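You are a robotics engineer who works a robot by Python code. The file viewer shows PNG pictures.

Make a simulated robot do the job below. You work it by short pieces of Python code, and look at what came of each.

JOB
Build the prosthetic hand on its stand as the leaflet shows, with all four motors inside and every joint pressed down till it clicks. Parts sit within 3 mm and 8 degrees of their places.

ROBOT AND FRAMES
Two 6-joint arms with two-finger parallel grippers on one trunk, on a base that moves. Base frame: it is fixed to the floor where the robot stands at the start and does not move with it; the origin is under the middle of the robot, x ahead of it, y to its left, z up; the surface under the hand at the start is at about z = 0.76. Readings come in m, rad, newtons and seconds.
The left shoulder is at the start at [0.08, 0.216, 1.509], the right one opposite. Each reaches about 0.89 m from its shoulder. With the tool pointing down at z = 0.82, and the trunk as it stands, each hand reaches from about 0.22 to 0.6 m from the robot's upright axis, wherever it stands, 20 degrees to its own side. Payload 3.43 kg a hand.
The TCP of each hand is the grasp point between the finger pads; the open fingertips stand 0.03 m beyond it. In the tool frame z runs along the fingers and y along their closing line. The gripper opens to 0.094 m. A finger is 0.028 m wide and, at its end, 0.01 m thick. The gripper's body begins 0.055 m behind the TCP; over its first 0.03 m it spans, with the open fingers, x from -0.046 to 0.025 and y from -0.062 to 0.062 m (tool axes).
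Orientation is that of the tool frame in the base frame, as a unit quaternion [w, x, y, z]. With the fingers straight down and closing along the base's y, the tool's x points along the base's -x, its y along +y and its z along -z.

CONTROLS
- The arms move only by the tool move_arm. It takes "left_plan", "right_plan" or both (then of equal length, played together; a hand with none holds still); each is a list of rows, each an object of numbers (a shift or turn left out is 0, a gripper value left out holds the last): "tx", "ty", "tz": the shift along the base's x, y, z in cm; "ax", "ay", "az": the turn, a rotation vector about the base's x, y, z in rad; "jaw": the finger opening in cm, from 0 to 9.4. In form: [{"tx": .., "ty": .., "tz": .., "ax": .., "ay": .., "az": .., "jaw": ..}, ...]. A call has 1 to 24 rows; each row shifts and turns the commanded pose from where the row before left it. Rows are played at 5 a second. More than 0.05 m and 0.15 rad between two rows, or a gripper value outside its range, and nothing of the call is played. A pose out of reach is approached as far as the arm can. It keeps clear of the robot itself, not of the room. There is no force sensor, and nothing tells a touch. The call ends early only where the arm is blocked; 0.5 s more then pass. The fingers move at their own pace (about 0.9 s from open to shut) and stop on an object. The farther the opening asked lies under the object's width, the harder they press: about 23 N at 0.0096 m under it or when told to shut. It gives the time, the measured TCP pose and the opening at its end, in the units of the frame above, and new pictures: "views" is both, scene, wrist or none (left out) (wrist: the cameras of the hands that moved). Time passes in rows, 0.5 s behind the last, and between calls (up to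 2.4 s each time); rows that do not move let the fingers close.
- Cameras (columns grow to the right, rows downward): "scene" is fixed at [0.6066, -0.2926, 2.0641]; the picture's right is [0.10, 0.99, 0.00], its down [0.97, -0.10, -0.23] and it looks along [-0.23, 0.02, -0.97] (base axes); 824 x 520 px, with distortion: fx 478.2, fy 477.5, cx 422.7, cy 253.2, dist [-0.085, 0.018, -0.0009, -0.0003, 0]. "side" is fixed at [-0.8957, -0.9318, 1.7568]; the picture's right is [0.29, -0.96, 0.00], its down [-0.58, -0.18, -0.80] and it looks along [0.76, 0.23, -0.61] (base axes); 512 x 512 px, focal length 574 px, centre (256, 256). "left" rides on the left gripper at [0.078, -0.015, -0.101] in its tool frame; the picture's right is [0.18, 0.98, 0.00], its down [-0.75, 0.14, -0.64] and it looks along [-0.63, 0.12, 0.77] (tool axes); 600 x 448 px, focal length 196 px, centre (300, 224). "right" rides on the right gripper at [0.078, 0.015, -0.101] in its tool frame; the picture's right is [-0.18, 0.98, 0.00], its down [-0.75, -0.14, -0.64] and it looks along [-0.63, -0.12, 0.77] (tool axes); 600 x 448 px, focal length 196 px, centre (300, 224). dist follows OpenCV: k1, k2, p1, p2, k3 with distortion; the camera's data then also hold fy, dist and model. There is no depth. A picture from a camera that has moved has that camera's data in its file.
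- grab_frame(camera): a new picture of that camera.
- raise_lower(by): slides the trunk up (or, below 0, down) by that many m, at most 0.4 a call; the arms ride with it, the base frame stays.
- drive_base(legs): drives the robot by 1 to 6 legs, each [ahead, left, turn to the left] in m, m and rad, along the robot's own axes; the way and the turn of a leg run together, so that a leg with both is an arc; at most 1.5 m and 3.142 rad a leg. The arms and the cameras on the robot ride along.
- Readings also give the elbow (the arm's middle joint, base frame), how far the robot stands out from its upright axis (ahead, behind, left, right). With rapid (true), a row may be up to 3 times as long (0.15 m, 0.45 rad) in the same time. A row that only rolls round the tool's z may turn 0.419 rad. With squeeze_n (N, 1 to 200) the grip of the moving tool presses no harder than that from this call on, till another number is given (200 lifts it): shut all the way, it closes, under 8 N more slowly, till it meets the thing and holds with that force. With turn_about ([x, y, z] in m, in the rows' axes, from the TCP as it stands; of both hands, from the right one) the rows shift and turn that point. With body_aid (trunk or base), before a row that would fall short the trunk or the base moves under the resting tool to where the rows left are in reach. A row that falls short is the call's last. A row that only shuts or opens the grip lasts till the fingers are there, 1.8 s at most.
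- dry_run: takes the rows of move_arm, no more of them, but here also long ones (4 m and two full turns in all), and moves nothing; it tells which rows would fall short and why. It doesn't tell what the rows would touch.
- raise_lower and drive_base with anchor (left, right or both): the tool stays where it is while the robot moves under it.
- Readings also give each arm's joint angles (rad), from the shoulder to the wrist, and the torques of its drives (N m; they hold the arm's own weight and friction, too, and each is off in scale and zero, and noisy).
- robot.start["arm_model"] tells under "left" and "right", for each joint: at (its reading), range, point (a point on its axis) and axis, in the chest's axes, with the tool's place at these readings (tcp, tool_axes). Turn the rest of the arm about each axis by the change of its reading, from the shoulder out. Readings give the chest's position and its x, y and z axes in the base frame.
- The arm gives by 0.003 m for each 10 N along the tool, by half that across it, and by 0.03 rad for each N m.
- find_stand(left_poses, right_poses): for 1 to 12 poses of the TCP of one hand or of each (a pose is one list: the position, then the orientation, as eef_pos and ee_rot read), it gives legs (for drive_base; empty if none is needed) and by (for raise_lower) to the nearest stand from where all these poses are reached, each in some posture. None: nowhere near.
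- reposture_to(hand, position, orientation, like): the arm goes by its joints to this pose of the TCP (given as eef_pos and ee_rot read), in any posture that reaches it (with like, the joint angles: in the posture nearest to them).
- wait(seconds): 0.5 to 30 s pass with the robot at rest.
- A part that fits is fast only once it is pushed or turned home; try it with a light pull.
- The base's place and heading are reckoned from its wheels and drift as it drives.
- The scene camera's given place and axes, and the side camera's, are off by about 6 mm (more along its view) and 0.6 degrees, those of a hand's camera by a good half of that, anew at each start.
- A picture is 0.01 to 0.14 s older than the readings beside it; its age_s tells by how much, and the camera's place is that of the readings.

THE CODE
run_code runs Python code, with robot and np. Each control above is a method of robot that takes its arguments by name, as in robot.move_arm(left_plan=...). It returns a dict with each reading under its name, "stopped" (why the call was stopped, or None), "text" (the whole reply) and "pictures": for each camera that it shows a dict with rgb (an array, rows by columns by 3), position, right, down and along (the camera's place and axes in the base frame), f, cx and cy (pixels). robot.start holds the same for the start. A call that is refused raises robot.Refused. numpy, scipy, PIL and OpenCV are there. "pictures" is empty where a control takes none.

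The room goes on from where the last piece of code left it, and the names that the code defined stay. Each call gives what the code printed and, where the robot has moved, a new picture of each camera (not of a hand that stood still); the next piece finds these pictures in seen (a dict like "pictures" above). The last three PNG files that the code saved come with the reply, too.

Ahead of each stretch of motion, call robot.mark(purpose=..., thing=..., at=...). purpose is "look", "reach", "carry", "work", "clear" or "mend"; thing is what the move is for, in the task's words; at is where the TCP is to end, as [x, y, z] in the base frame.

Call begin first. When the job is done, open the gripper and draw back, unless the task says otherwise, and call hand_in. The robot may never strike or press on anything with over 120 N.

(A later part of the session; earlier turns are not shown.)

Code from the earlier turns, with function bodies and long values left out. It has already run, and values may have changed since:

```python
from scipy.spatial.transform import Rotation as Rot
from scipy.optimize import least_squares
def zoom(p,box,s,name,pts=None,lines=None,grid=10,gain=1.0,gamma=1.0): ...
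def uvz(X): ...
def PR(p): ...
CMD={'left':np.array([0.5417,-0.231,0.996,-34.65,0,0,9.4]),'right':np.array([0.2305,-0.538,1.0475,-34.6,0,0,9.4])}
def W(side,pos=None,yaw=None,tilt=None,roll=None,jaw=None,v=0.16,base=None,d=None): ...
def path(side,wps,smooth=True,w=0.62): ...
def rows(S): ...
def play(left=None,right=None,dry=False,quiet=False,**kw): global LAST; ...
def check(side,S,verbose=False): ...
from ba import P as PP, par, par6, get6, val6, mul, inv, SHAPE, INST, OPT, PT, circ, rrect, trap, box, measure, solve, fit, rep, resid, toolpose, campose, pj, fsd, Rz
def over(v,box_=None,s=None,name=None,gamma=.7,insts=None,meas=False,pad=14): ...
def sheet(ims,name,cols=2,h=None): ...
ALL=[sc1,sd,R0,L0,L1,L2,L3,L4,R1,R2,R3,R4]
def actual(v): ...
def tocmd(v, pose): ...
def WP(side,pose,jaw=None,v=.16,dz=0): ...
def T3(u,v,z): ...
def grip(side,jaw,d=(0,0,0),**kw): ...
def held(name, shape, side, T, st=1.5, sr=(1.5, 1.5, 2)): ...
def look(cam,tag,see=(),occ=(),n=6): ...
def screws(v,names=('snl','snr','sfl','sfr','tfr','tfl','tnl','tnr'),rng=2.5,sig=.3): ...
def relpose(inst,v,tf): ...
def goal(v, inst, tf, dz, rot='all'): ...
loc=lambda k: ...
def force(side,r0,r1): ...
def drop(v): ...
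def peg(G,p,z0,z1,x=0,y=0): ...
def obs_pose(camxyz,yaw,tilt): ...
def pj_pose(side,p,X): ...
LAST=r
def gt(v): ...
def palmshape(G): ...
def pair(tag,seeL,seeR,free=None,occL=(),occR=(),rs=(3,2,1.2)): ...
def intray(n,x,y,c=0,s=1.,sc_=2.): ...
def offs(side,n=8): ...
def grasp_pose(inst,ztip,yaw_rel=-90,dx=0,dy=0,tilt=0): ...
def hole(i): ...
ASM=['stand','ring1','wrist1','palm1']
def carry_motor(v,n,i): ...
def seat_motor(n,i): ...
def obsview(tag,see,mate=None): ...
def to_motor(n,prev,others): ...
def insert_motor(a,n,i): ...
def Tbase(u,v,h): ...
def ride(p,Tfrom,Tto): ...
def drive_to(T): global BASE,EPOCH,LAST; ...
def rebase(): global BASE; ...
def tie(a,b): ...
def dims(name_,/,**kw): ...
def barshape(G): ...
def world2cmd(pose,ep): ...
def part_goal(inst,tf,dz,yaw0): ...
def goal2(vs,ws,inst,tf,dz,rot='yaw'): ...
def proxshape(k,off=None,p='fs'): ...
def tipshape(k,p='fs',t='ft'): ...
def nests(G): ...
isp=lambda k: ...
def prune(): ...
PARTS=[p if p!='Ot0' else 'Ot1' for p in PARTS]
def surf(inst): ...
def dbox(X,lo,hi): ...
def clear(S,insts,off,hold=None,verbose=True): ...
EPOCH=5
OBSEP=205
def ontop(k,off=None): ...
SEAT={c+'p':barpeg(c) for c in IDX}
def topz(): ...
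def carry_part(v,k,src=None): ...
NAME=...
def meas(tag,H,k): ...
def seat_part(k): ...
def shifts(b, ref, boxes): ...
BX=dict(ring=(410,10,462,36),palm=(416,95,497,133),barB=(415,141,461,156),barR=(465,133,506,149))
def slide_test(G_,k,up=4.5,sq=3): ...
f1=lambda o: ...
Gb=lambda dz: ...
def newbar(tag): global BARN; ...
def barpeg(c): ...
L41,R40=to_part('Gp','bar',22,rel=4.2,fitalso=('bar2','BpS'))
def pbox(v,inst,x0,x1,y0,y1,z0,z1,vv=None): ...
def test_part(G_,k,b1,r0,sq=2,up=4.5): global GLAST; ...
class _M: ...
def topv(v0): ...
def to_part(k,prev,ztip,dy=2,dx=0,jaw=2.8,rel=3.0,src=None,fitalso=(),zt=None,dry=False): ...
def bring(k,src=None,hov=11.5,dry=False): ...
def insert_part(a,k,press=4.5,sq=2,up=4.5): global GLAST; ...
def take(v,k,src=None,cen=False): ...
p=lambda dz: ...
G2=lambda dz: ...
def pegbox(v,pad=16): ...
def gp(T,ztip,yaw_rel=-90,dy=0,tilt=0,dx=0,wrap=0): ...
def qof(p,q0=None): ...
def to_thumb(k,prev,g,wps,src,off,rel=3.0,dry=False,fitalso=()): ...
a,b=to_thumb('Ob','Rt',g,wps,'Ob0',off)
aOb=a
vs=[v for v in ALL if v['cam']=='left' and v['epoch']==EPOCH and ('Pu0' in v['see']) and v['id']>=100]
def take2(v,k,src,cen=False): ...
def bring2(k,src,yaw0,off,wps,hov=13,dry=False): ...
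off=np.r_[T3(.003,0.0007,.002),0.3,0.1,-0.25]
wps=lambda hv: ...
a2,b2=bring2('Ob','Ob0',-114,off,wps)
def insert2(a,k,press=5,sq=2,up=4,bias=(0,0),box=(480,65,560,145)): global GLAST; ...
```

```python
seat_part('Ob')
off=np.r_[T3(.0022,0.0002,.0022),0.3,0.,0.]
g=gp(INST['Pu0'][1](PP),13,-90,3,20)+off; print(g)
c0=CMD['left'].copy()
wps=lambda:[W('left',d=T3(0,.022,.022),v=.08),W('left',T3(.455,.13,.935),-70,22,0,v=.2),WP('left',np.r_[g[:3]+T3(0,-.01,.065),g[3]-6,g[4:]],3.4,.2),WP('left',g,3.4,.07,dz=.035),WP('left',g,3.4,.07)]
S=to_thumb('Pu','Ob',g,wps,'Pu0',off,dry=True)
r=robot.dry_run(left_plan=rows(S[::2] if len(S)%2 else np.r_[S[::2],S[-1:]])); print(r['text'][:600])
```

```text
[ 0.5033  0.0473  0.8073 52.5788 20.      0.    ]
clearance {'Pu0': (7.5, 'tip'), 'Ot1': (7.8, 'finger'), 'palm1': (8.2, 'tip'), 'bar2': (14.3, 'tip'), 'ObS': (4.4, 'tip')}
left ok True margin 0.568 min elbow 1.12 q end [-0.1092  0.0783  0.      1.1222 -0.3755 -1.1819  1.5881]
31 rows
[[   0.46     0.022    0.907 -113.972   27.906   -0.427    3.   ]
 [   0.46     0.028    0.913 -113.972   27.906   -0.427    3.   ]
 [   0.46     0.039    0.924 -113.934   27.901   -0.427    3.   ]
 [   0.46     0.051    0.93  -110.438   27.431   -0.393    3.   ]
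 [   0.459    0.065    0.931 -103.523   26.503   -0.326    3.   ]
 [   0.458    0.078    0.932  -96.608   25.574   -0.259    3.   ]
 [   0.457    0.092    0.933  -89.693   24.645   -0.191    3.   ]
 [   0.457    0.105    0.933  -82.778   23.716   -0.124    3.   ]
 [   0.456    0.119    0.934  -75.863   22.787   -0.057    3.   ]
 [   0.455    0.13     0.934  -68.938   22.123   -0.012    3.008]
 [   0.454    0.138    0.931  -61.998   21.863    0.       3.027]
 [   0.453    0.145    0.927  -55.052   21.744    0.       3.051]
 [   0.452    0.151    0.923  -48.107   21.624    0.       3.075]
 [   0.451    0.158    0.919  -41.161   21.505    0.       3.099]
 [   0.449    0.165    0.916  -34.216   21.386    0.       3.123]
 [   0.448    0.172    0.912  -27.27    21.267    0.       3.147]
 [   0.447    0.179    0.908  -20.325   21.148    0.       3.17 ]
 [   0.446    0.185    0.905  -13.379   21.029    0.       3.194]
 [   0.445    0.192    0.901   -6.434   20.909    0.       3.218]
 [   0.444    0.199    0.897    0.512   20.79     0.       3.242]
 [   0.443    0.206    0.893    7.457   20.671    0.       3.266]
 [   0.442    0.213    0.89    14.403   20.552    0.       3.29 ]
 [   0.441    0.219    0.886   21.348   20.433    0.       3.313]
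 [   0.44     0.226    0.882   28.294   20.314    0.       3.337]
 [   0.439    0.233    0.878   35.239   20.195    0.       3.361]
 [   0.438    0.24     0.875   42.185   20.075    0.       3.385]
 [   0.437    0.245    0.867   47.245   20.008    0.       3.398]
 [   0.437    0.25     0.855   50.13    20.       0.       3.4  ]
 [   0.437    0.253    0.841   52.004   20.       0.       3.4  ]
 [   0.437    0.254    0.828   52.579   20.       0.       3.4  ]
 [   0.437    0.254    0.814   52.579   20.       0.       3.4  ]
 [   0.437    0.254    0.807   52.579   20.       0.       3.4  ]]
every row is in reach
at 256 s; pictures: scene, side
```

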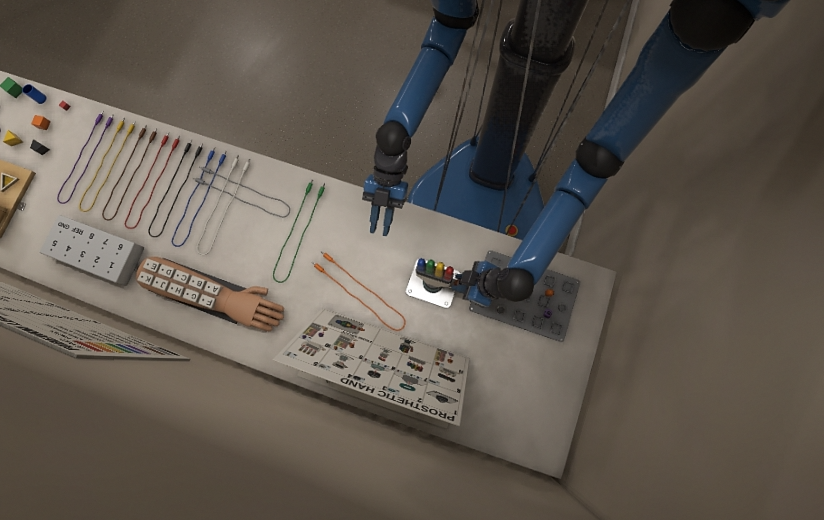

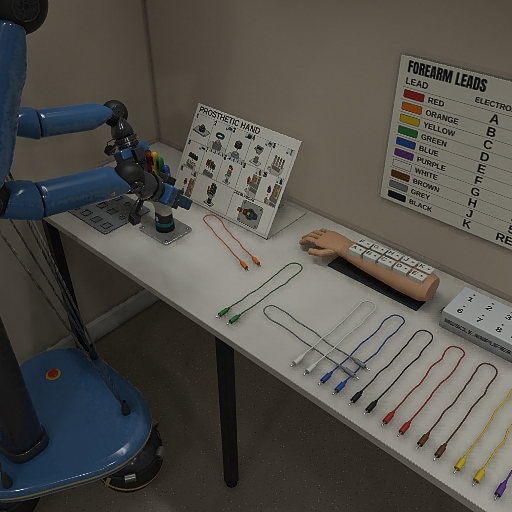

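```python
def approach(k,prev,g,wps,off,rel=3.0,w=.72):
    c=CMD['left'].copy(); CMD['left'][6]=rel
    S=path('left',wps(),w=w); CMD['left']=c; print(len(S)-1,'rows')
    assert clear(S,PARTS+ASM[3:],off)>1.5 and check('left',S)
    robot.mark(purpose='clear',thing=NAME[prev],at=list(S[2,:3]))
    grip('left',rel,quiet=True,squeeze_n=200)
    robot.mark(purpose='reach',thing=NAME[k],at=list(g[:3]))
    play(left=S,quiet=True)
    a=look('left','above '+k,list(PARTS)); screws(a,rng=4); b=obsview('after '+prev,list(ASM))
    fit([a,b],free=lambda q:q[0]=='v' or q.split('.')[0] in (prev+'S',),rs=(4,3,2,1.2)); resid([a,b]); rep(prev+'S')
    print('off',(uvz(a['cmd'][:3]-actual(a)[:3])*1000).round(1),(a['cmd'][3:6]-actual(a)[3:]).round(2))
    print(f1(shifts(b,R40,dict(palm=(416,100,470,133),bar=(415,141,461,157),barR=(466,135,505,150),ring=BX['ring']))))
    sheet([over(a,insts=list(PARTS),pad=25,s=6),over(b,(470,60,590,200),5.5,insts=ASM[3:],gamma=.55)],'a.png'); return a,b
wps=lambda:[W('left',d=T3(0,.022,.022),v=.08),W('left',T3(.455,.13,.93),-70,22,0,v=.2),WP('left',np.r_[g[:3]+T3(0,-.006,.06),g[3]-4,g[4:]],3.2,.2),WP('left',g,3.2,.08,dz=.042)]
a,b=approach('Pu','Ob',g,wps,off)
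```

```text
24 rows
clearance {'palm1': (8.3, 'tip'), 'bar2': (14.3, 'tip'), 'ObS': (4.4, 'tip')}
178 left above Pu [-0.31 -0.41 -0.82  0.07  0.01 -0.06] Pu0 0.28/73 Ot1 0.26/59 pts 1.14
179 right after Ob [ 0.11  0.05 -0.06  0.03 -0.02 -0.  ] stand 0.31/105 ring1 0.17/74 wrist1 0.35/77 palm1 0.24/108 bar2 0.30/75 BpS 0.37/25 GpS 0.26/11 RpS 0.35/10 YpS 0.26/25 BtS 0.31/37 GtS 0.32/5 YtS 0.49/6 RtS 0.61/2 ObS 0.27/72
ObS .x=0.21(0.29) .y=-0.08(0.33) .z=-0.22(0.17) .a=-0.12(0.36) .b=0.02(0.36) .c=-0.00(1.33)
off [2.7 2.8 2. ] [ 0.14  0.13 -0.3 ]
{'palm': (0.0, 0.0), 'bar': (0.0, 0.0), 'barR': (0.0, 0.0), 'ring': (0.0, -0.2)}
at 262 s; pictures: scene, left, side, a.png
```

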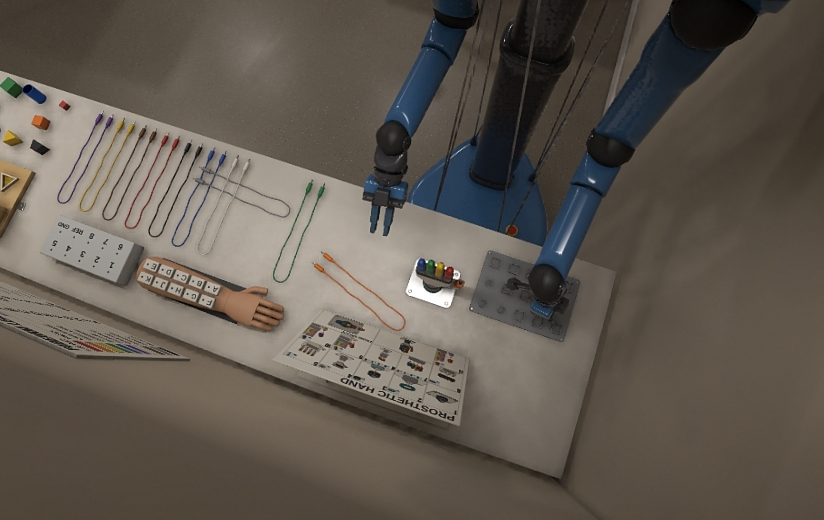

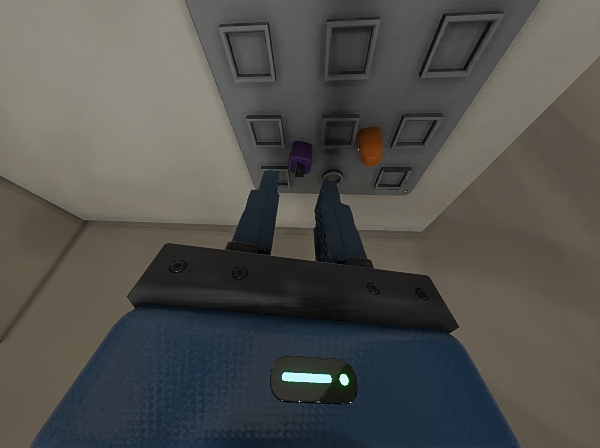

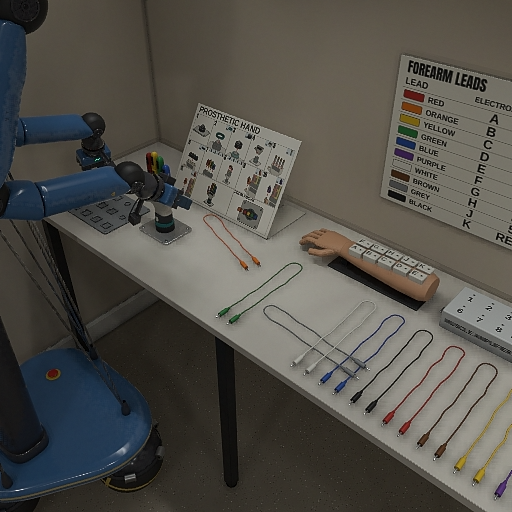

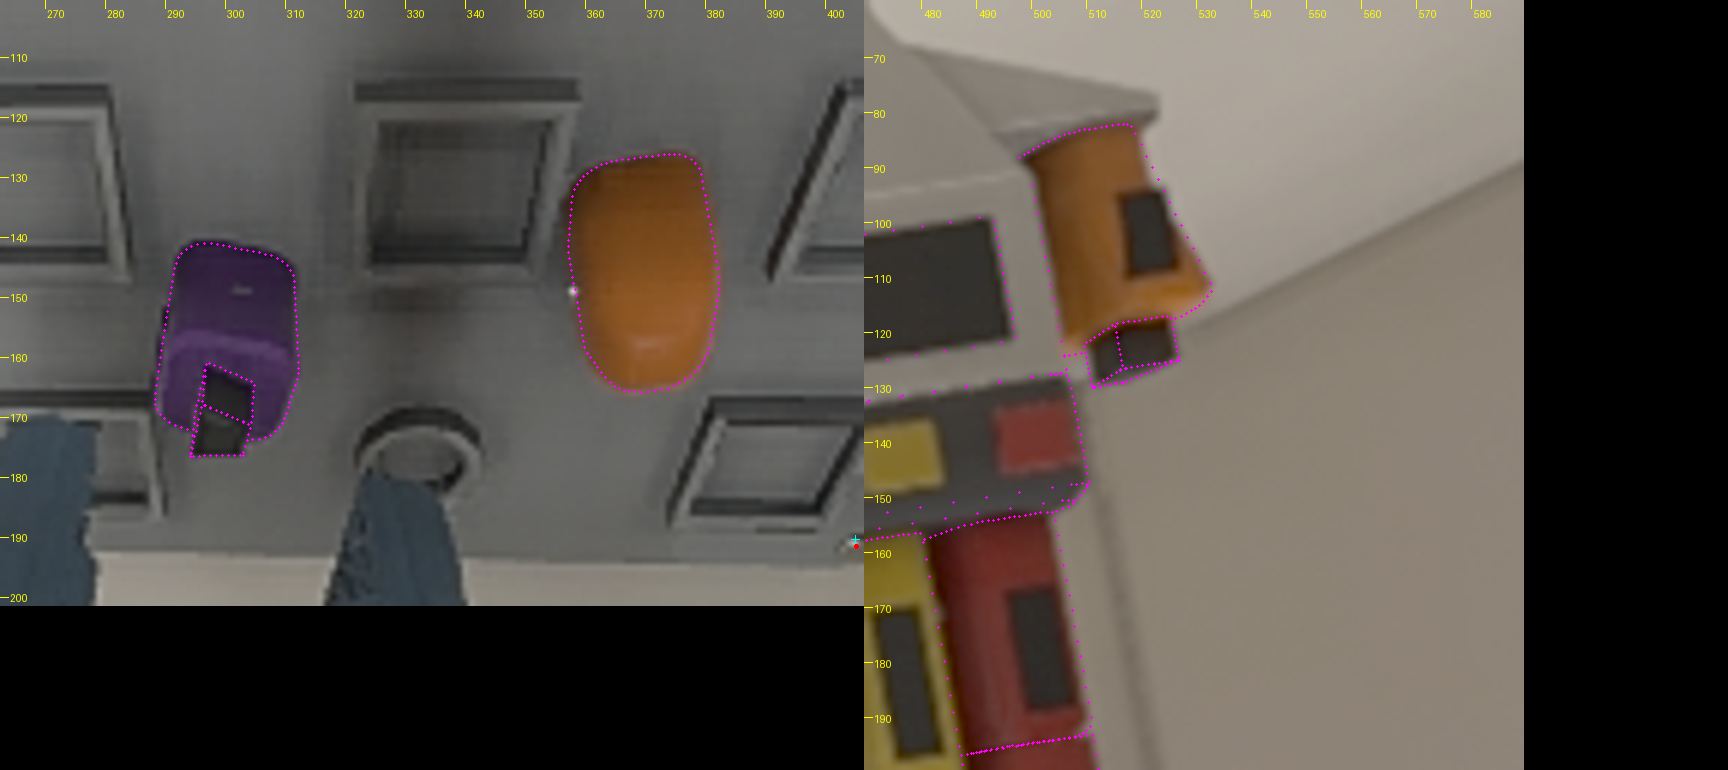

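```python
def descend(a,k,src,gt,jaw,fitalso=()):
    g=tocmd(a,gt); off=g-gt
    S=path('left',[WP('left',g,jaw,.06,dz=.025),WP('left',g,jaw,.06)]); assert clear(S,PARTS,off)>2
    robot.mark(purpose='reach',thing=NAME[k],at=list(g[:3]))
    play(left=S,quiet=True)
    a=look('left','at '+k,list(PARTS)); screws(a,rng=3)
    fit([a],free=lambda q:q[0]=='v' or q.split('.')[0] in fitalso,rs=(3,2,1.2)); resid([a]); rep(*fitalso)
    T=mul(inv(toolpose(PP,a)),INST[src][1](PP))
    print('in tool',T[1],'part x in tool',T[0][:,0].round(3),'off',(uvz(a['cmd'][:3]-actual(a)[:3])*1000).round(1))
    over(a,(250,130,400,240),7,insts=list(PARTS),name='a.png'); return a
a=descend(a,'Pu','Pu0',gp(INST['Pu0'][1](PP),13,-90,3,20),3.0)
```

```text
clearance {'Pu0': (5.5, 'tip'), 'Ot1': (9.5, 'finger')}
180 left at Pu [-0.39 -0.55 -1.18  0.09  0.02  0.01] Pu0 0.34/57 Ot1 0.38/63 pts 0.86
in tool [ 1.6542 -0.2304 41.4598] part x in tool [-0.002  1.    -0.002] off [2.9 2.1 3.7]
at 264 s; pictures: scene, left, side, a.png
```

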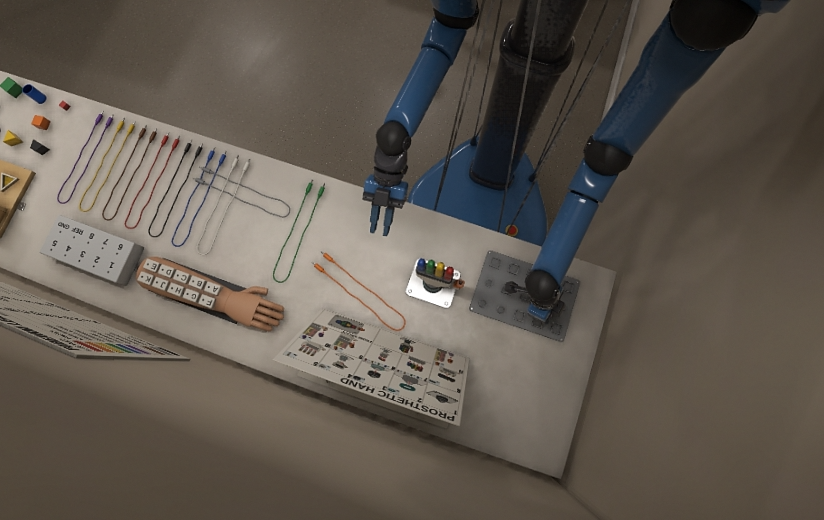

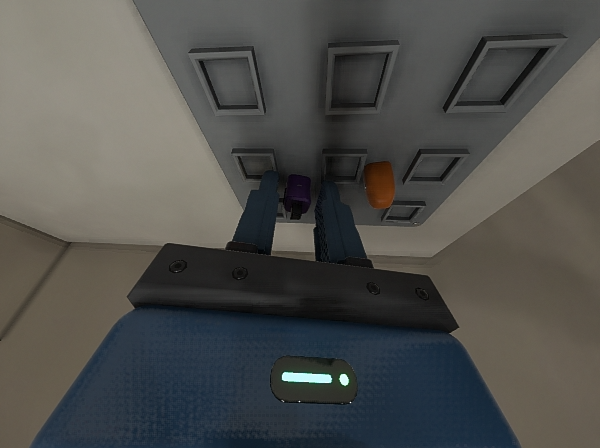

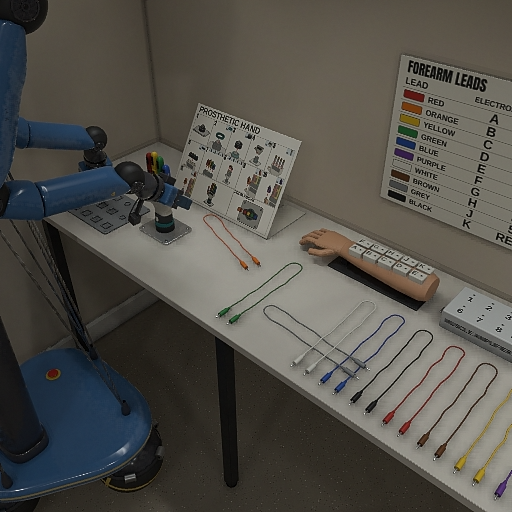

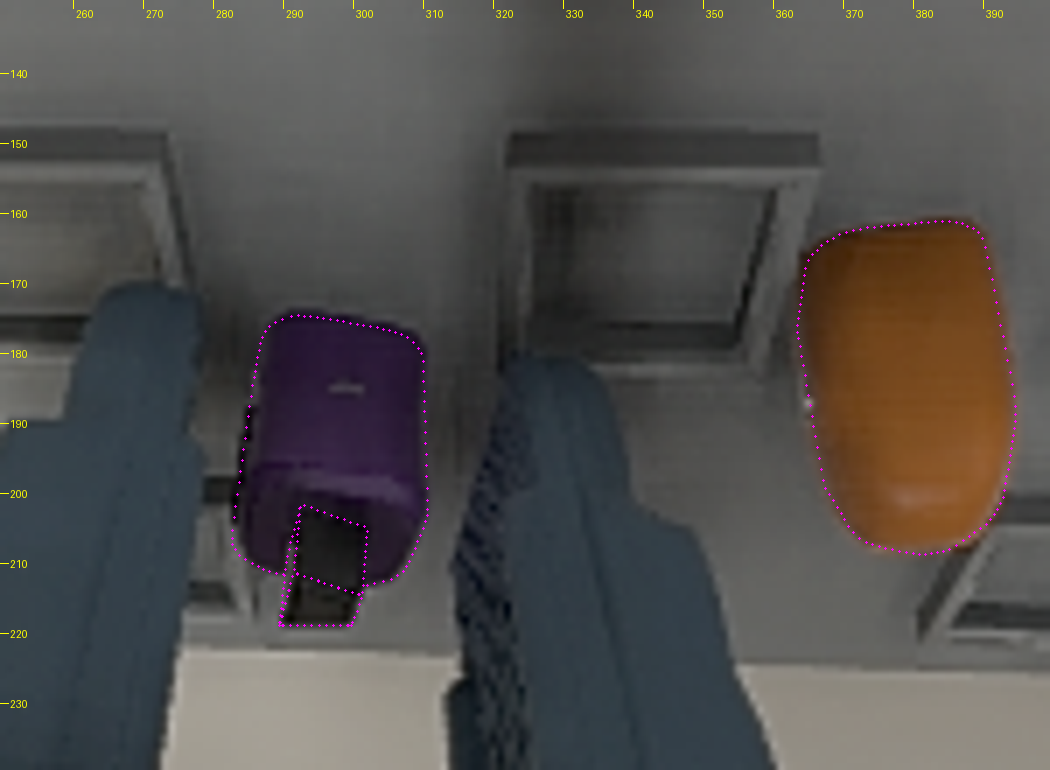

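```python
aPu=a; take2(a,'Pu','Pu0')
def bring2(k,src,yaw0,off,wps,hov=13,dry=False,w=.62):
    H=k+'H'; hv=part_goal(H,SEAT[k],hov,yaw0)+off
    S=path('left',wps(hv),w=w); c=clear(S,PARTS+ASM[3:],off,hold=(H,src))
    if dry: play(left=S,dry=True); print(np.c_[uvz(S[:,:3]),S[:,3:]].round(3)); return S
    assert c>1.5
    robot.mark(purpose='carry',thing=NAME[k],at=list(hv[:3]-[0,0,hov/1000]))
    play(left=S,quiet=True)
    a,b=pair(k+' over peg',[H]+ASM,[H]+ASM,free=lambda q:loc(q) or q in('ep%d.%s'%(OBSEP,c) for c in 'xyzabc'),rs=(4,3,2,1.2)); rep(H)
    relpose(H,a,SEAT[k]); print('off',(uvz(a['cmd'][:3]-actual(a)[:3])*1000).round(1),(a['cmd'][3:6]-actual(a)[3:]).round(2))
    sheet([over(a,(255,110,355,250),5.5,insts=[H]+ASM[3:]),over(b,(480,80,600,220),5.5,insts=[H]+ASM[3:],gamma=.55)],'a.png')
    return a,b
off=np.r_[T3(.003,-0.0002,.0028),0.3,0.05,-0.4]
wps=lambda hv:[W('left',d=[0,0,.022],v=.11),W('left',d=T3(.002,-.005,.07),yaw=30,v=.2),W('left',T3(.456,.13,.95),-62,v=.2),WP('left',np.r_[hv[:3]+T3(0,.018,.011),hv[3:]],v=.2),WP('left',np.r_[hv[:3]+T3(0,.002,.007),hv[3:]],v=.09),WP('left',hv,v=.035)]
S=bring2('Pu','Pu0',-114,off,wps,hov=14,dry=True,w=.72)
```

```text
opening 0.0183
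clearance {'palm1': (13.9, 'held'), 'bar2': (11.8, 'tip'), 'ObS': (5.9, 'held')}
left ok True margin 0.45 min elbow 1.17 q end [-0.3243  0.1248  0.      1.5212  0.3284 -1.5224 -1.2374]
25 rows
[[   0.438    0.257    0.807   52.414   20.134   -0.302    0.   ]
 [   0.438    0.257    0.818   52.414   20.134   -0.302    0.   ]
 [   0.438    0.256    0.837   48.592   20.134   -0.302    0.   ]
 [   0.439    0.254    0.854   40.795   20.134   -0.302    0.   ]
 [   0.439    0.252    0.87    32.848   20.134   -0.302    0.   ]
 [   0.441    0.245    0.881   24.9     20.134   -0.302    0.   ]
 [   0.442    0.234    0.887   16.952   20.134   -0.302    0.   ]
 [   0.443    0.224    0.894    9.004   20.134   -0.302    0.   ]
 [   0.445    0.213    0.9      1.057   20.134   -0.302    0.   ]
 [   0.446    0.203    0.906   -6.891   20.134   -0.302    0.   ]
 [   0.448    0.192    0.913  -14.839   20.134   -0.302    0.   ]
 [   0.449    0.182    0.919  -22.786   20.134   -0.302    0.   ]
 [   0.45     0.171    0.925  -30.734   20.134   -0.302    0.   ]
 [   0.452    0.161    0.932  -38.682   20.134   -0.302    0.   ]
 [   0.453    0.15     0.938  -46.63    20.134   -0.302    0.   ]
 [   0.455    0.14     0.944  -54.577   20.134   -0.302    0.   ]
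 [   0.456    0.129    0.949  -62.525   20.132   -0.313    0.   ]
 [   0.457    0.116    0.951  -70.473   20.126   -0.342    0.   ]
 [   0.457    0.103    0.953  -78.42    20.118   -0.379    0.   ]
 [   0.458    0.089    0.954  -86.368   20.11    -0.416    0.   ]
 [   0.459    0.076    0.955  -94.316   20.103   -0.453    0.   ]
 [   0.459    0.063    0.956 -102.264   20.095   -0.49     0.   ]
 [   0.46     0.05     0.958 -110.089   20.087   -0.526    0.   ]
 [   0.46     0.035    0.956 -113.94    20.083   -0.544    0.   ]
 [   0.46     0.027    0.95  -113.94    20.083   -0.544    0.   ]
 [   0.46     0.026    0.947 -113.94    20.083   -0.544    0.   ]]
at 265 s; pictures: scene, left, side
```

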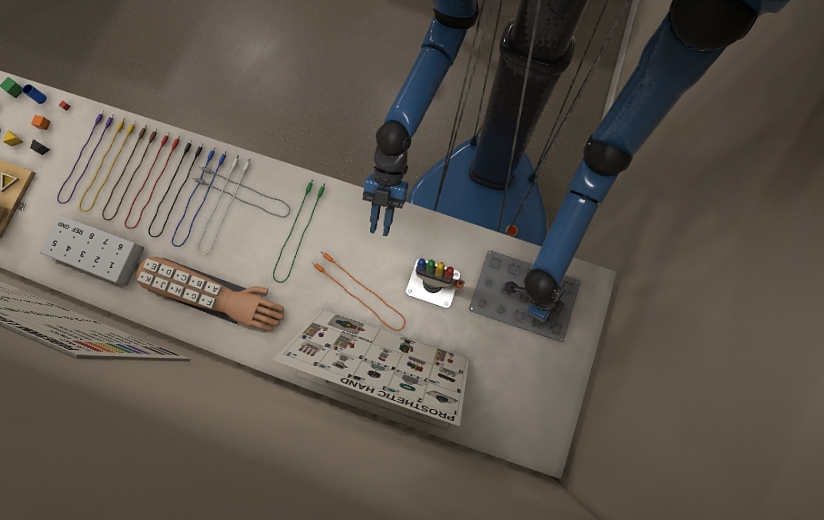

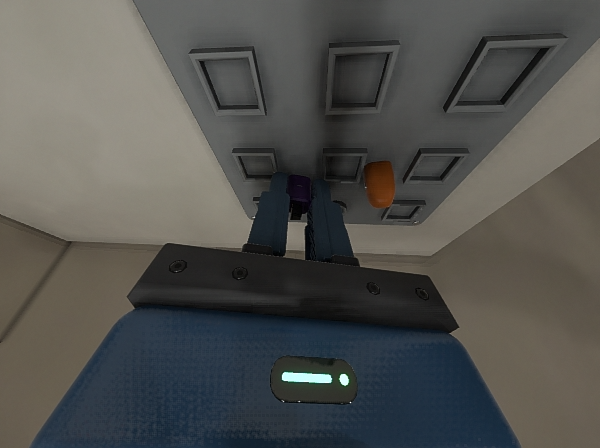

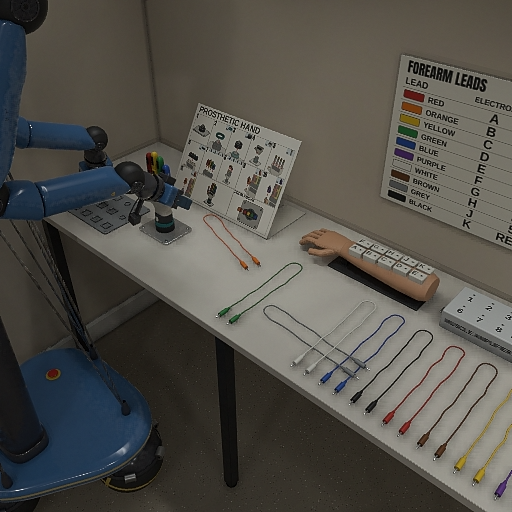

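```python
a2,b2=bring2('Pu','Pu0',-114,off,wps,hov=14,w=.735)
```

```text
clearance {'palm1': (13.9, 'held'), 'bar2': (11.8, 'tip'), 'ObS': (5.9, 'held')}
181 left Pu over peg [-0.67  0.02 -0.38 -0.06 -0.01 -0.19] PuH 0.30/59 stand 0.31/106 ring1 0.26/49 wrist1 0.38/43 palm1 0.14/4 bar2 0.42/9 RpS 0.40/5 ObS 0.37/60 pts 0.87
182 right Pu over peg [ 0.05  0.03 -0.03  0.02 -0.03 -0.01] PuH 0.34/17 stand 0.31/102 ring1 0.18/73 wrist1 0.36/74 palm1 0.24/108 bar2 0.30/70 BpS 0.37/23 GpS 0.26/11 RpS 0.34/15 YpS 0.27/23 BtS 0.31/36 GtS 0.27/5 YtS 0.48/4 RtS 0.24/3 ObS 0.41/61 pts 1.04
PuH .x=-0.02(0.33) .y=-0.12(0.25) .z=-0.37(0.32) .a=0.60(0.55) .b=-0.27(0.46) .c=0.11(0.84)
rel PuH pos [-1.11 -1.41 13.79] rot [ 0.77 -0.45  0.25] sd [0.26 0.36 0.19 0.56 0.47 0.84]
off [4.2 1.4 3.3] [ 0.22  0.22 -0.21]
at 270 s; pictures: scene, left, side, a.png
```

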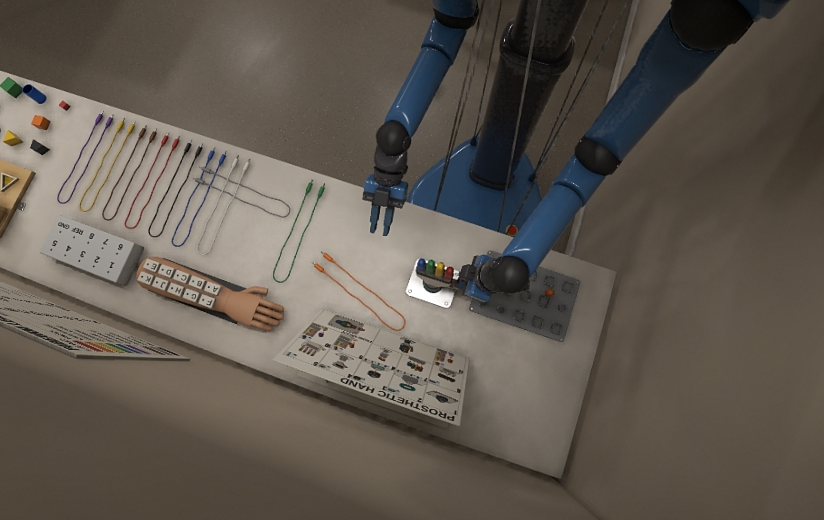

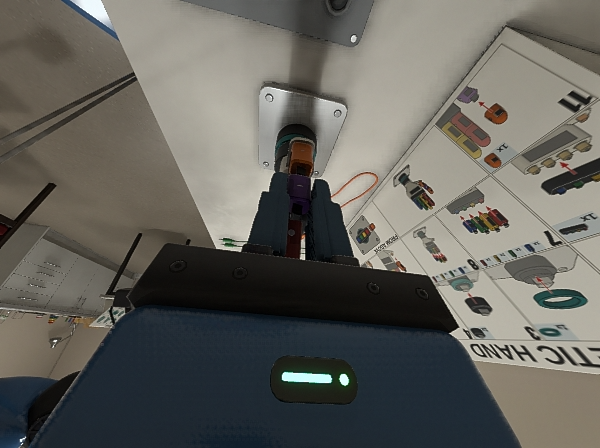

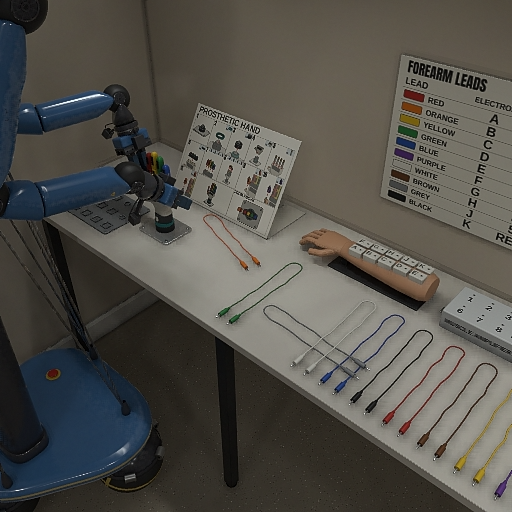

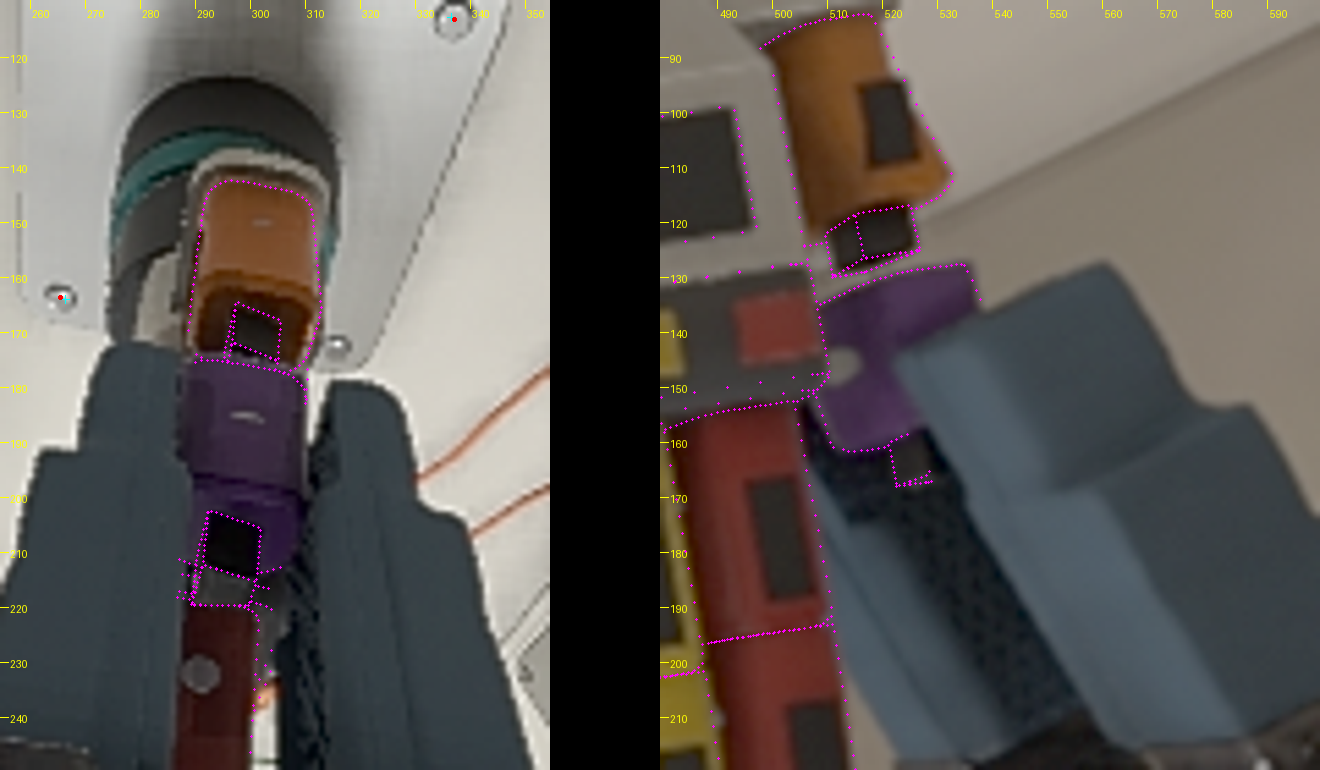

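```python
R_=insert2(a2,'Pu',press=5.3,bias=(-.3,-.5),box=(490,90,570,170))
```

```text
rel PuH pos [-1.11 -1.41 13.79] rot [ 0.77 -0.45  0.25] sd [0.26 0.36 0.19 0.56 0.47 0.84]
force by hand N [0.2 0.4 0.7] fk-cmd mm [-0.5 -1.2 -1. ] dtq [-0.39  0.17  0.34 -0.13 -0.01  0.  ]
force by hand N [  2.   -1.4 -11.8] fk-cmd mm [-0.4 -1.3  2.7] dtq [-0.35 -3.37 -3.51 -0.94  0.19 -0.04]
183 left pressed [-1.22  0.84 -0.39  0.09  0.05 -0.07] PuH 0.27/60 stand 0.36/118 ring1 0.21/56 wrist1 0.50/27 bar2 0.60/13 RpS 0.30/4 ObS 0.44/29 pts 0.91
184 right pressed [-0.06  0.28  0.47  0.07 -0.07  0.03] PuH 0.43/18 stand 0.31/106 ring1 0.23/77 wrist1 0.39/77 palm1 0.25/109 bar2 0.29/69 BpS 0.37/24 GpS 0.28/11 RpS 0.26/16 YpS 0.26/25 BtS 0.31/37 GtS 0.20/6 YtS 0.54/7 RtS 0.73/1 ObS 0.42/10 pts 1.29
rel PuH pos [-0.04 -0.88 -0.09] rot [ 0.5  -0.35  0.34] sd [0.12 0.2  0.17 0.08 0.07 0.08]
opening 0.0191
force by hand N [-0.1  0.6  4. ] fk-cmd mm [-1.1 -1.1 -1.9] dtq [0.1  0.97 1.46 0.18 0.03 0.05]
vs pressed {'palm': (0.4, -0.2), 'bar': (0.4, -0.2), 'barR': (0.6, 0.0), 'ring': (0.8, -0.6)} vs rest {'palm': (-0.4, 0.0), 'bar': (-0.4, 0.0), 'barR': (-0.4, 0.0), 'ring': (-0.2, 0.0)}
at 274 s; pictures: scene, left, side, a.png
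```

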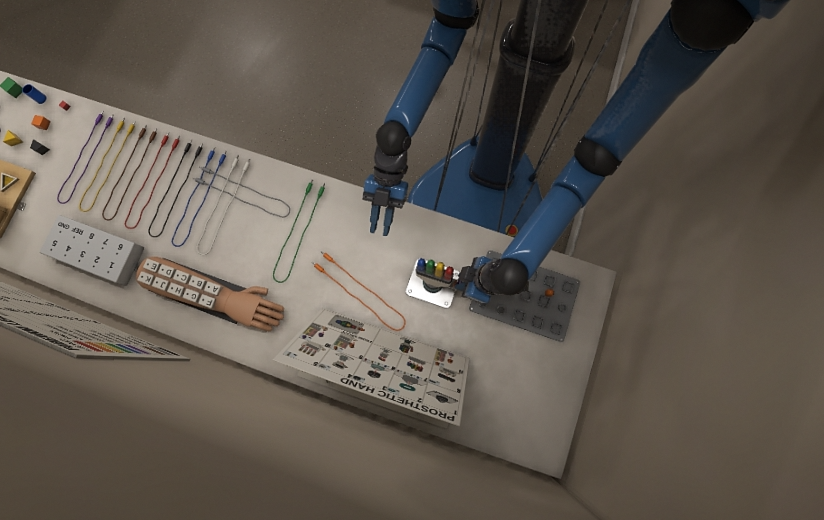

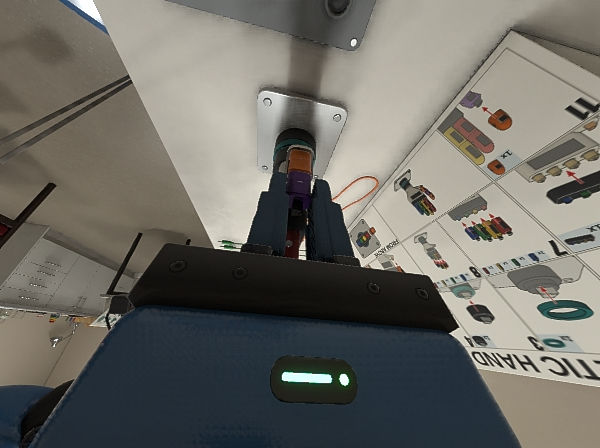

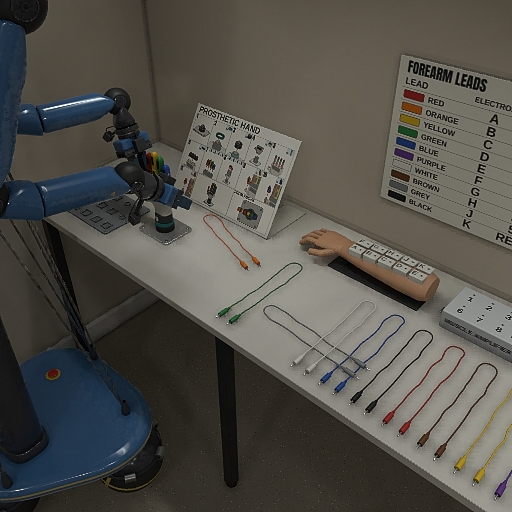

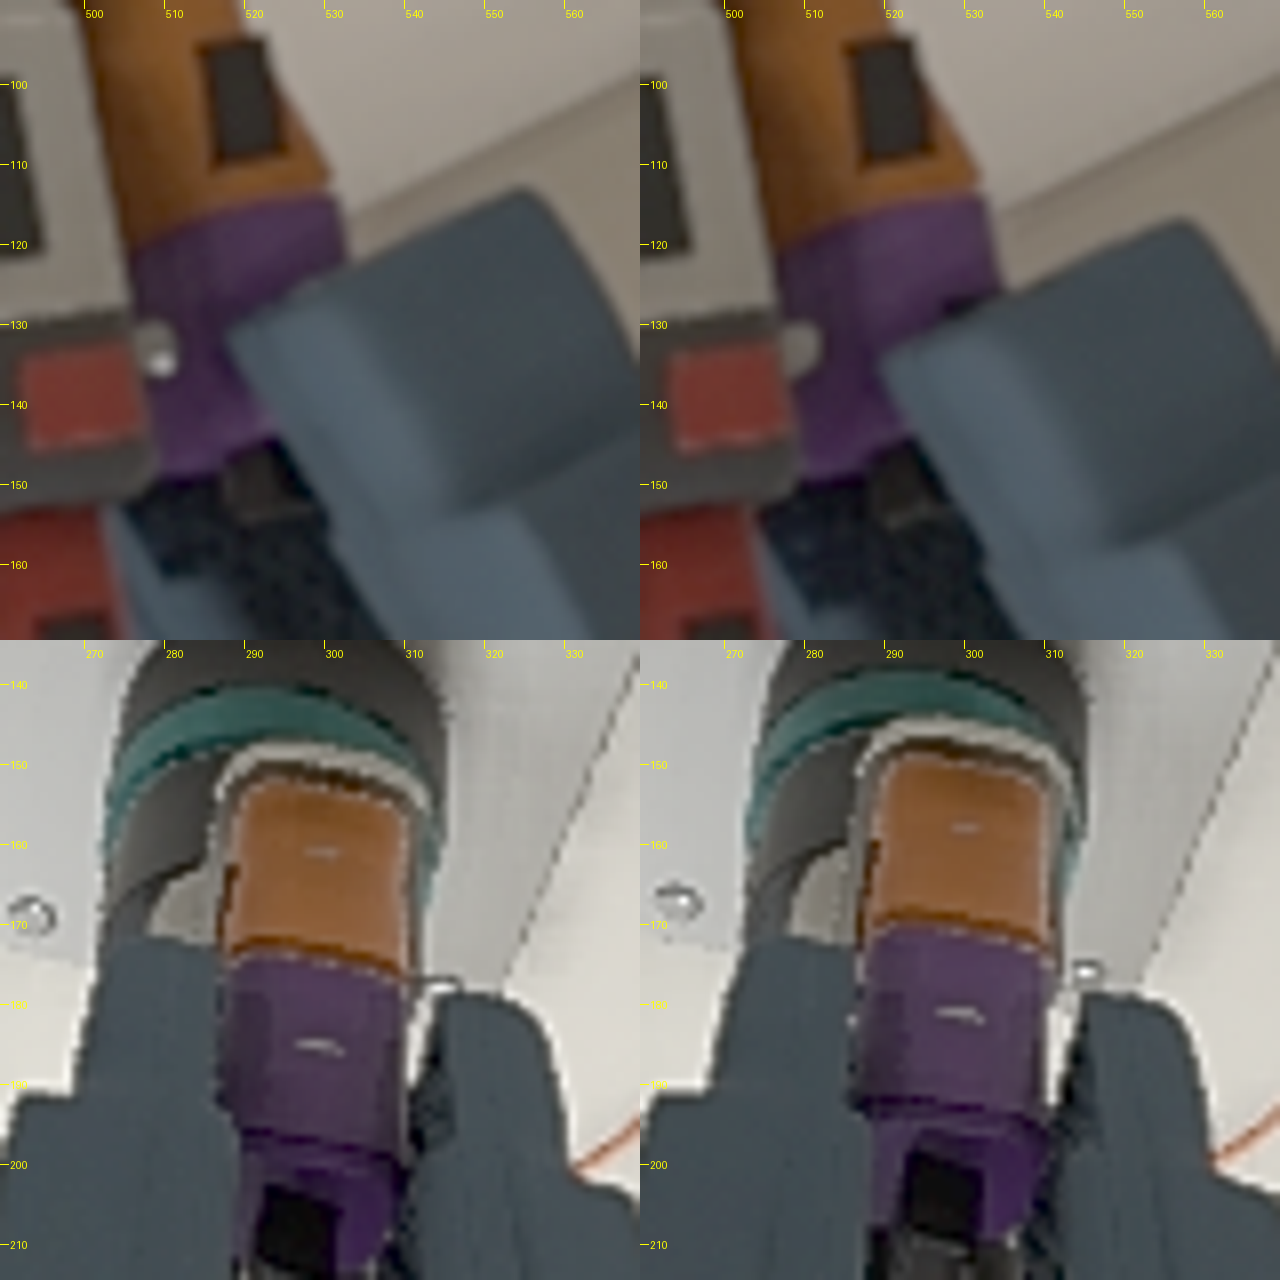

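```python
seat_part('Pu')
from scipy.ndimage import map_coordinates
def backp(v,px,z):
    C=campose(PP,v); out=[]
    for p in px:
        s=least_squares(lambda x:pj(v,C,np.array([[x[0],x[1],z]]))[0]-p,INST['Ot1'][1](PP)[1][:2]); out.append(s.x)
    return np.array(out)
v=aOb; Rr=v['rgb'][...,0].astype(float)
def edgey(x,y0,y1):
    ys=np.arange(y0,y1,.1); I=map_coordinates(Rr,[ys,np.full_like(ys,x)],order=3); g=abs(np.gradient(I)); w=np.clip(g-g.max()*.4,0,None); return (ys*w).sum()/w.sum()
z0=INST['Ot1'][1](PP)[1][2]
for nm,xs,f,zz in (('low',np.arange(105,121.),lambda x:68.8+(x-103)*.1,z0+11),('top',np.arange(99,114.),lambda x:85.3+(x-97)*.06,z0+20)):
    px=np.array([[x,edgey(x,f(x)-2.2,f(x)+2.2)] for x in xs]); Xw=backp(v,px,zz); d=np.linalg.svd(Xw-Xw.mean(0))[2][0]
    print(nm,px[[0,-1]].round(2),'dir',np.degrees(np.arctan2(d[1],d[0]))%180,'len',np.linalg.norm(Xw[0]-Xw[-1]).round(1))
R=INST['Ot1'][1](PP)[0]; print('model y dir',np.degrees(np.arctan2(R[1,1],R[0,1]))%180)
vs=[v for v in ALL if v['id'] in (111,119,151,170,178,180)]
fit(vs,rs=(2,1.5,1.2),free=lambda q:q.split('.')[0] in ('Ot1','tt') or q in('h.Ot',)); rep('Ot1','tt.','h.Ot'); resid(vs)
R=INST['Ot1'][1](PP)[0]; print('model y dir',np.degrees(np.arctan2(R[1,1],R[0,1]))%180)
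```

```text
low [[105.   68.2]
 [120.   68.8]] dir 167.03800944990246 len 6.4
top [[ 99.    85.54]
 [113.    86.39]] dir 164.01502069401565 len 5.7
model y dir 163.3398055185278
Ot1 .x=-25.31(0.05) .y=59.18(0.07) .c=-80.74(1.01)
tt. k1=10.31(0.47) k2=3.08(0.32) s1=1.00(0.01) s2=0.80(0.01) s3=0.33(0.05) x1=0.20(0.12) x2=-0.14(0.11) x3=0.87(0.29)
h.Ot =29.87(0.32)
111 left at Gp [-0.41  0.1   0.1   0.13  0.02  0.01] Gp0 0.30/53 Yt0 0.38/20 Rt0 0.40/53 Ot1 0.37/42 pts 0.57
119 left at Rp [ 0.21 -0.1  -0.52 -0.02 -0.07 -0.3 ] Yp0 0.50/1 Rp0 0.28/72 Bt0 0.40/10 Yt0 0.32/72 Ob0 0.40/91 Pu0 0.31/106 Ot1 0.42/48
151 left at Yt [ 0.08  0.42 -0.17  0.1   0.05 -0.04] Yt0 0.28/37 Rt0 0.38/66 Ob0 0.32/75 Pu0 0.25/36 Ot1 0.41/43 pts 0.61
170 left at Ob [ 0.64  0.06 -0.61 -0.1  -0.2  -0.15] Ob0 0.32/92 Pu0 0.31/82 Ot1 0.34/71 pts 0.12
178 left above Pu [-0.31 -0.41 -0.82  0.07  0.01 -0.06] Pu0 0.28/73 Ot1 0.27/59 pts 1.14
180 left at Pu [-0.39 -0.55 -1.18  0.09  0.02  0.01] Pu0 0.34/57 Ot1 0.37/64 pts 0.86
model y dir 164.93338684661398
at 274 s; pictures: none, as the robot has not moved
```

```python
off=np.r_[T3(.0028,0.0012,.0025),0.2,0.1,-0.2]
gt=gp(INST['Ot1'][1](PP),11,90,0,-14); g=gt+off; print(g)
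g1=gp(SEAT['Ot'](PP),10,90,0,-14); print(g1,qof(g1)); clear(np.array([np.r_[g1[:3]+[0,0,.02],g1[3:],3.0],np.r_[g1,3.0]]),ASM[3:],np.zeros(6))
wps=lambda:[W('left',d=T3(0,.02,.024),v=.08),W('left',T3(.44,.13,.945),-78,10,0,v=.2),WP('left',np.r_[g[:3]+T3(0,-.008,.062),g[3]-3,g[4:]],3.2,.2),WP('left',g,3.2,.08,dz=.042)]
a,b=approach('Ot','Pu',g,wps,off,w=.66)
```

```text
[  0.4618   0.0682   0.8065 -14.8666 -13.9     -0.2   ]
[  0.4257  -0.1691   0.9561  65.8091 -14.       0.    ] (array([-0.37,  0.14,  0.  ,  1.55,  0.23, -1.6 ,  1.96]), np.float64(0.0))
clearance {'PuS': (11.2, 'tip')}
18 rows
clearance {'bar2': (13.6, 'tip'), 'ObS': (13.1, 'tip'), 'PuS': (4.4, 'tip')}
187 left above Ot [-0.77  0.04  0.32  0.09  0.13 -0.03] Ot1 0.30/35 pts 1.12
188 right after Pu [ 0.21  0.04 -0.05  0.02 -0.01  0.  ] stand 0.31/105 ring1 0.17/73 wrist1 0.36/76 palm1 0.24/109 bar2 0.31/73 BpS 0.38/25 GpS 0.23/11 RpS 0.36/10 YpS 0.31/25 BtS 0.33/37 GtS 0.32/6 YtS 0.43/5 RtS 0.52/2 ObS 0.46/11 PuS 0.29/84
PuS .x=0.10(0.29) .y=-0.20(0.33) .z=-0.08(0.14) .a=0.09(0.36) .b=0.06(0.36) .c=-0.41(1.37)
off [2.4 2.9 0.9] [ 0.35  0.37 -0.36]
{'palm': (0.0, 0.0), 'bar': (0.0, 0.0), 'barR': (0.0, 0.0), 'ring': (0.0, 0.0)}
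at 279 s; pictures: scene, left, side, a.png
```

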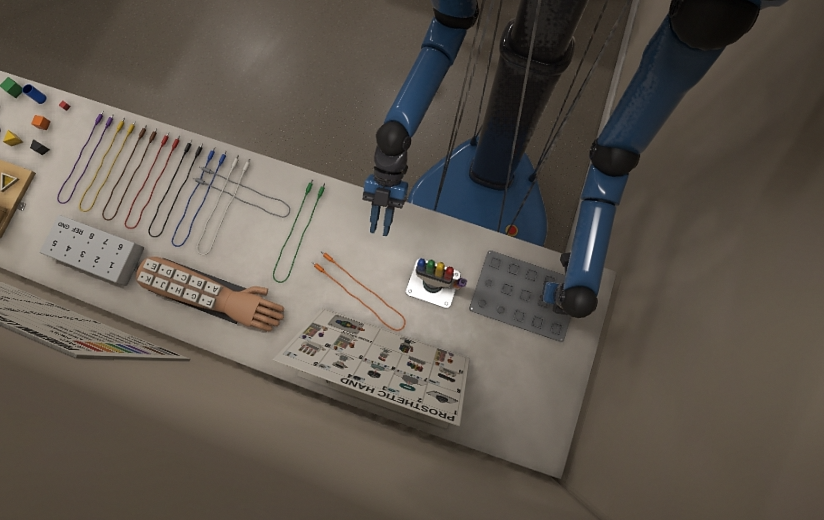

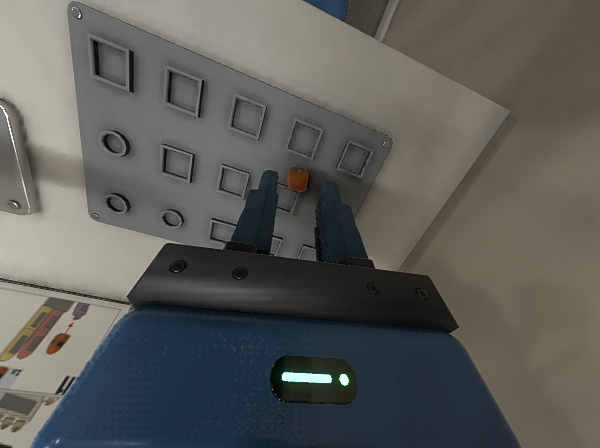

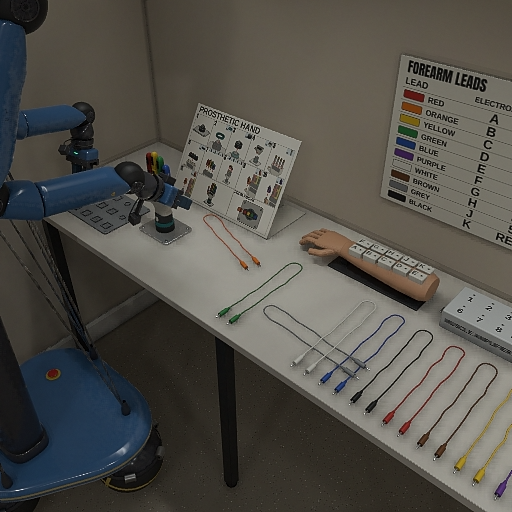

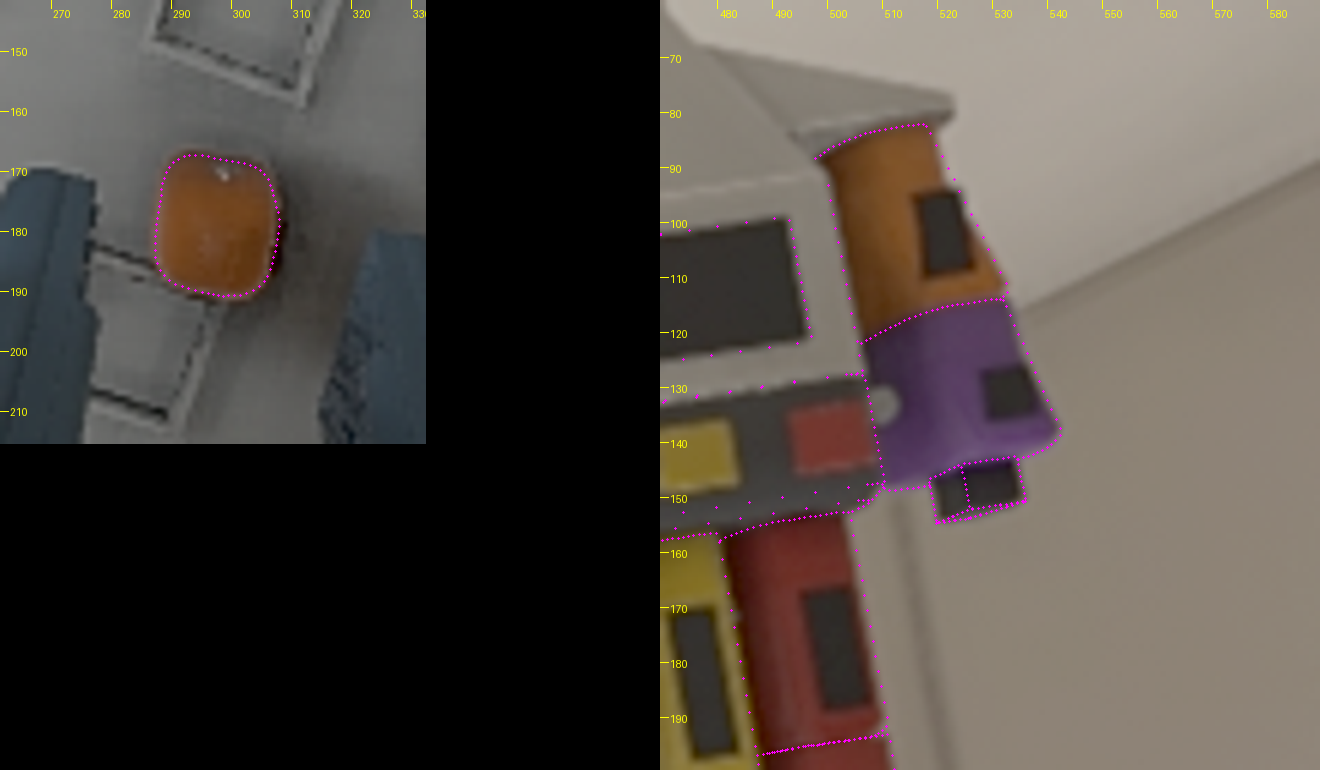

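```python
a=descend(a,'Ot','Ot1',gp(INST['Ot1'][1](PP),11.3,90,0,-14),3.0)
```

```text
clearance {'Ot1': (5.7, 'tip')}
189 left at Ot [ 0.73 -0.09 -0.09 -0.03 -0.03  0.07] Ot1 0.41/34 pts 0.49
in tool [-3.0867 -1.6598 40.9265] part x in tool [ 0.001 -1.     0.002] off [3.2 1.2 0.8]
at 280 s; pictures: scene, left, side, a.png
```

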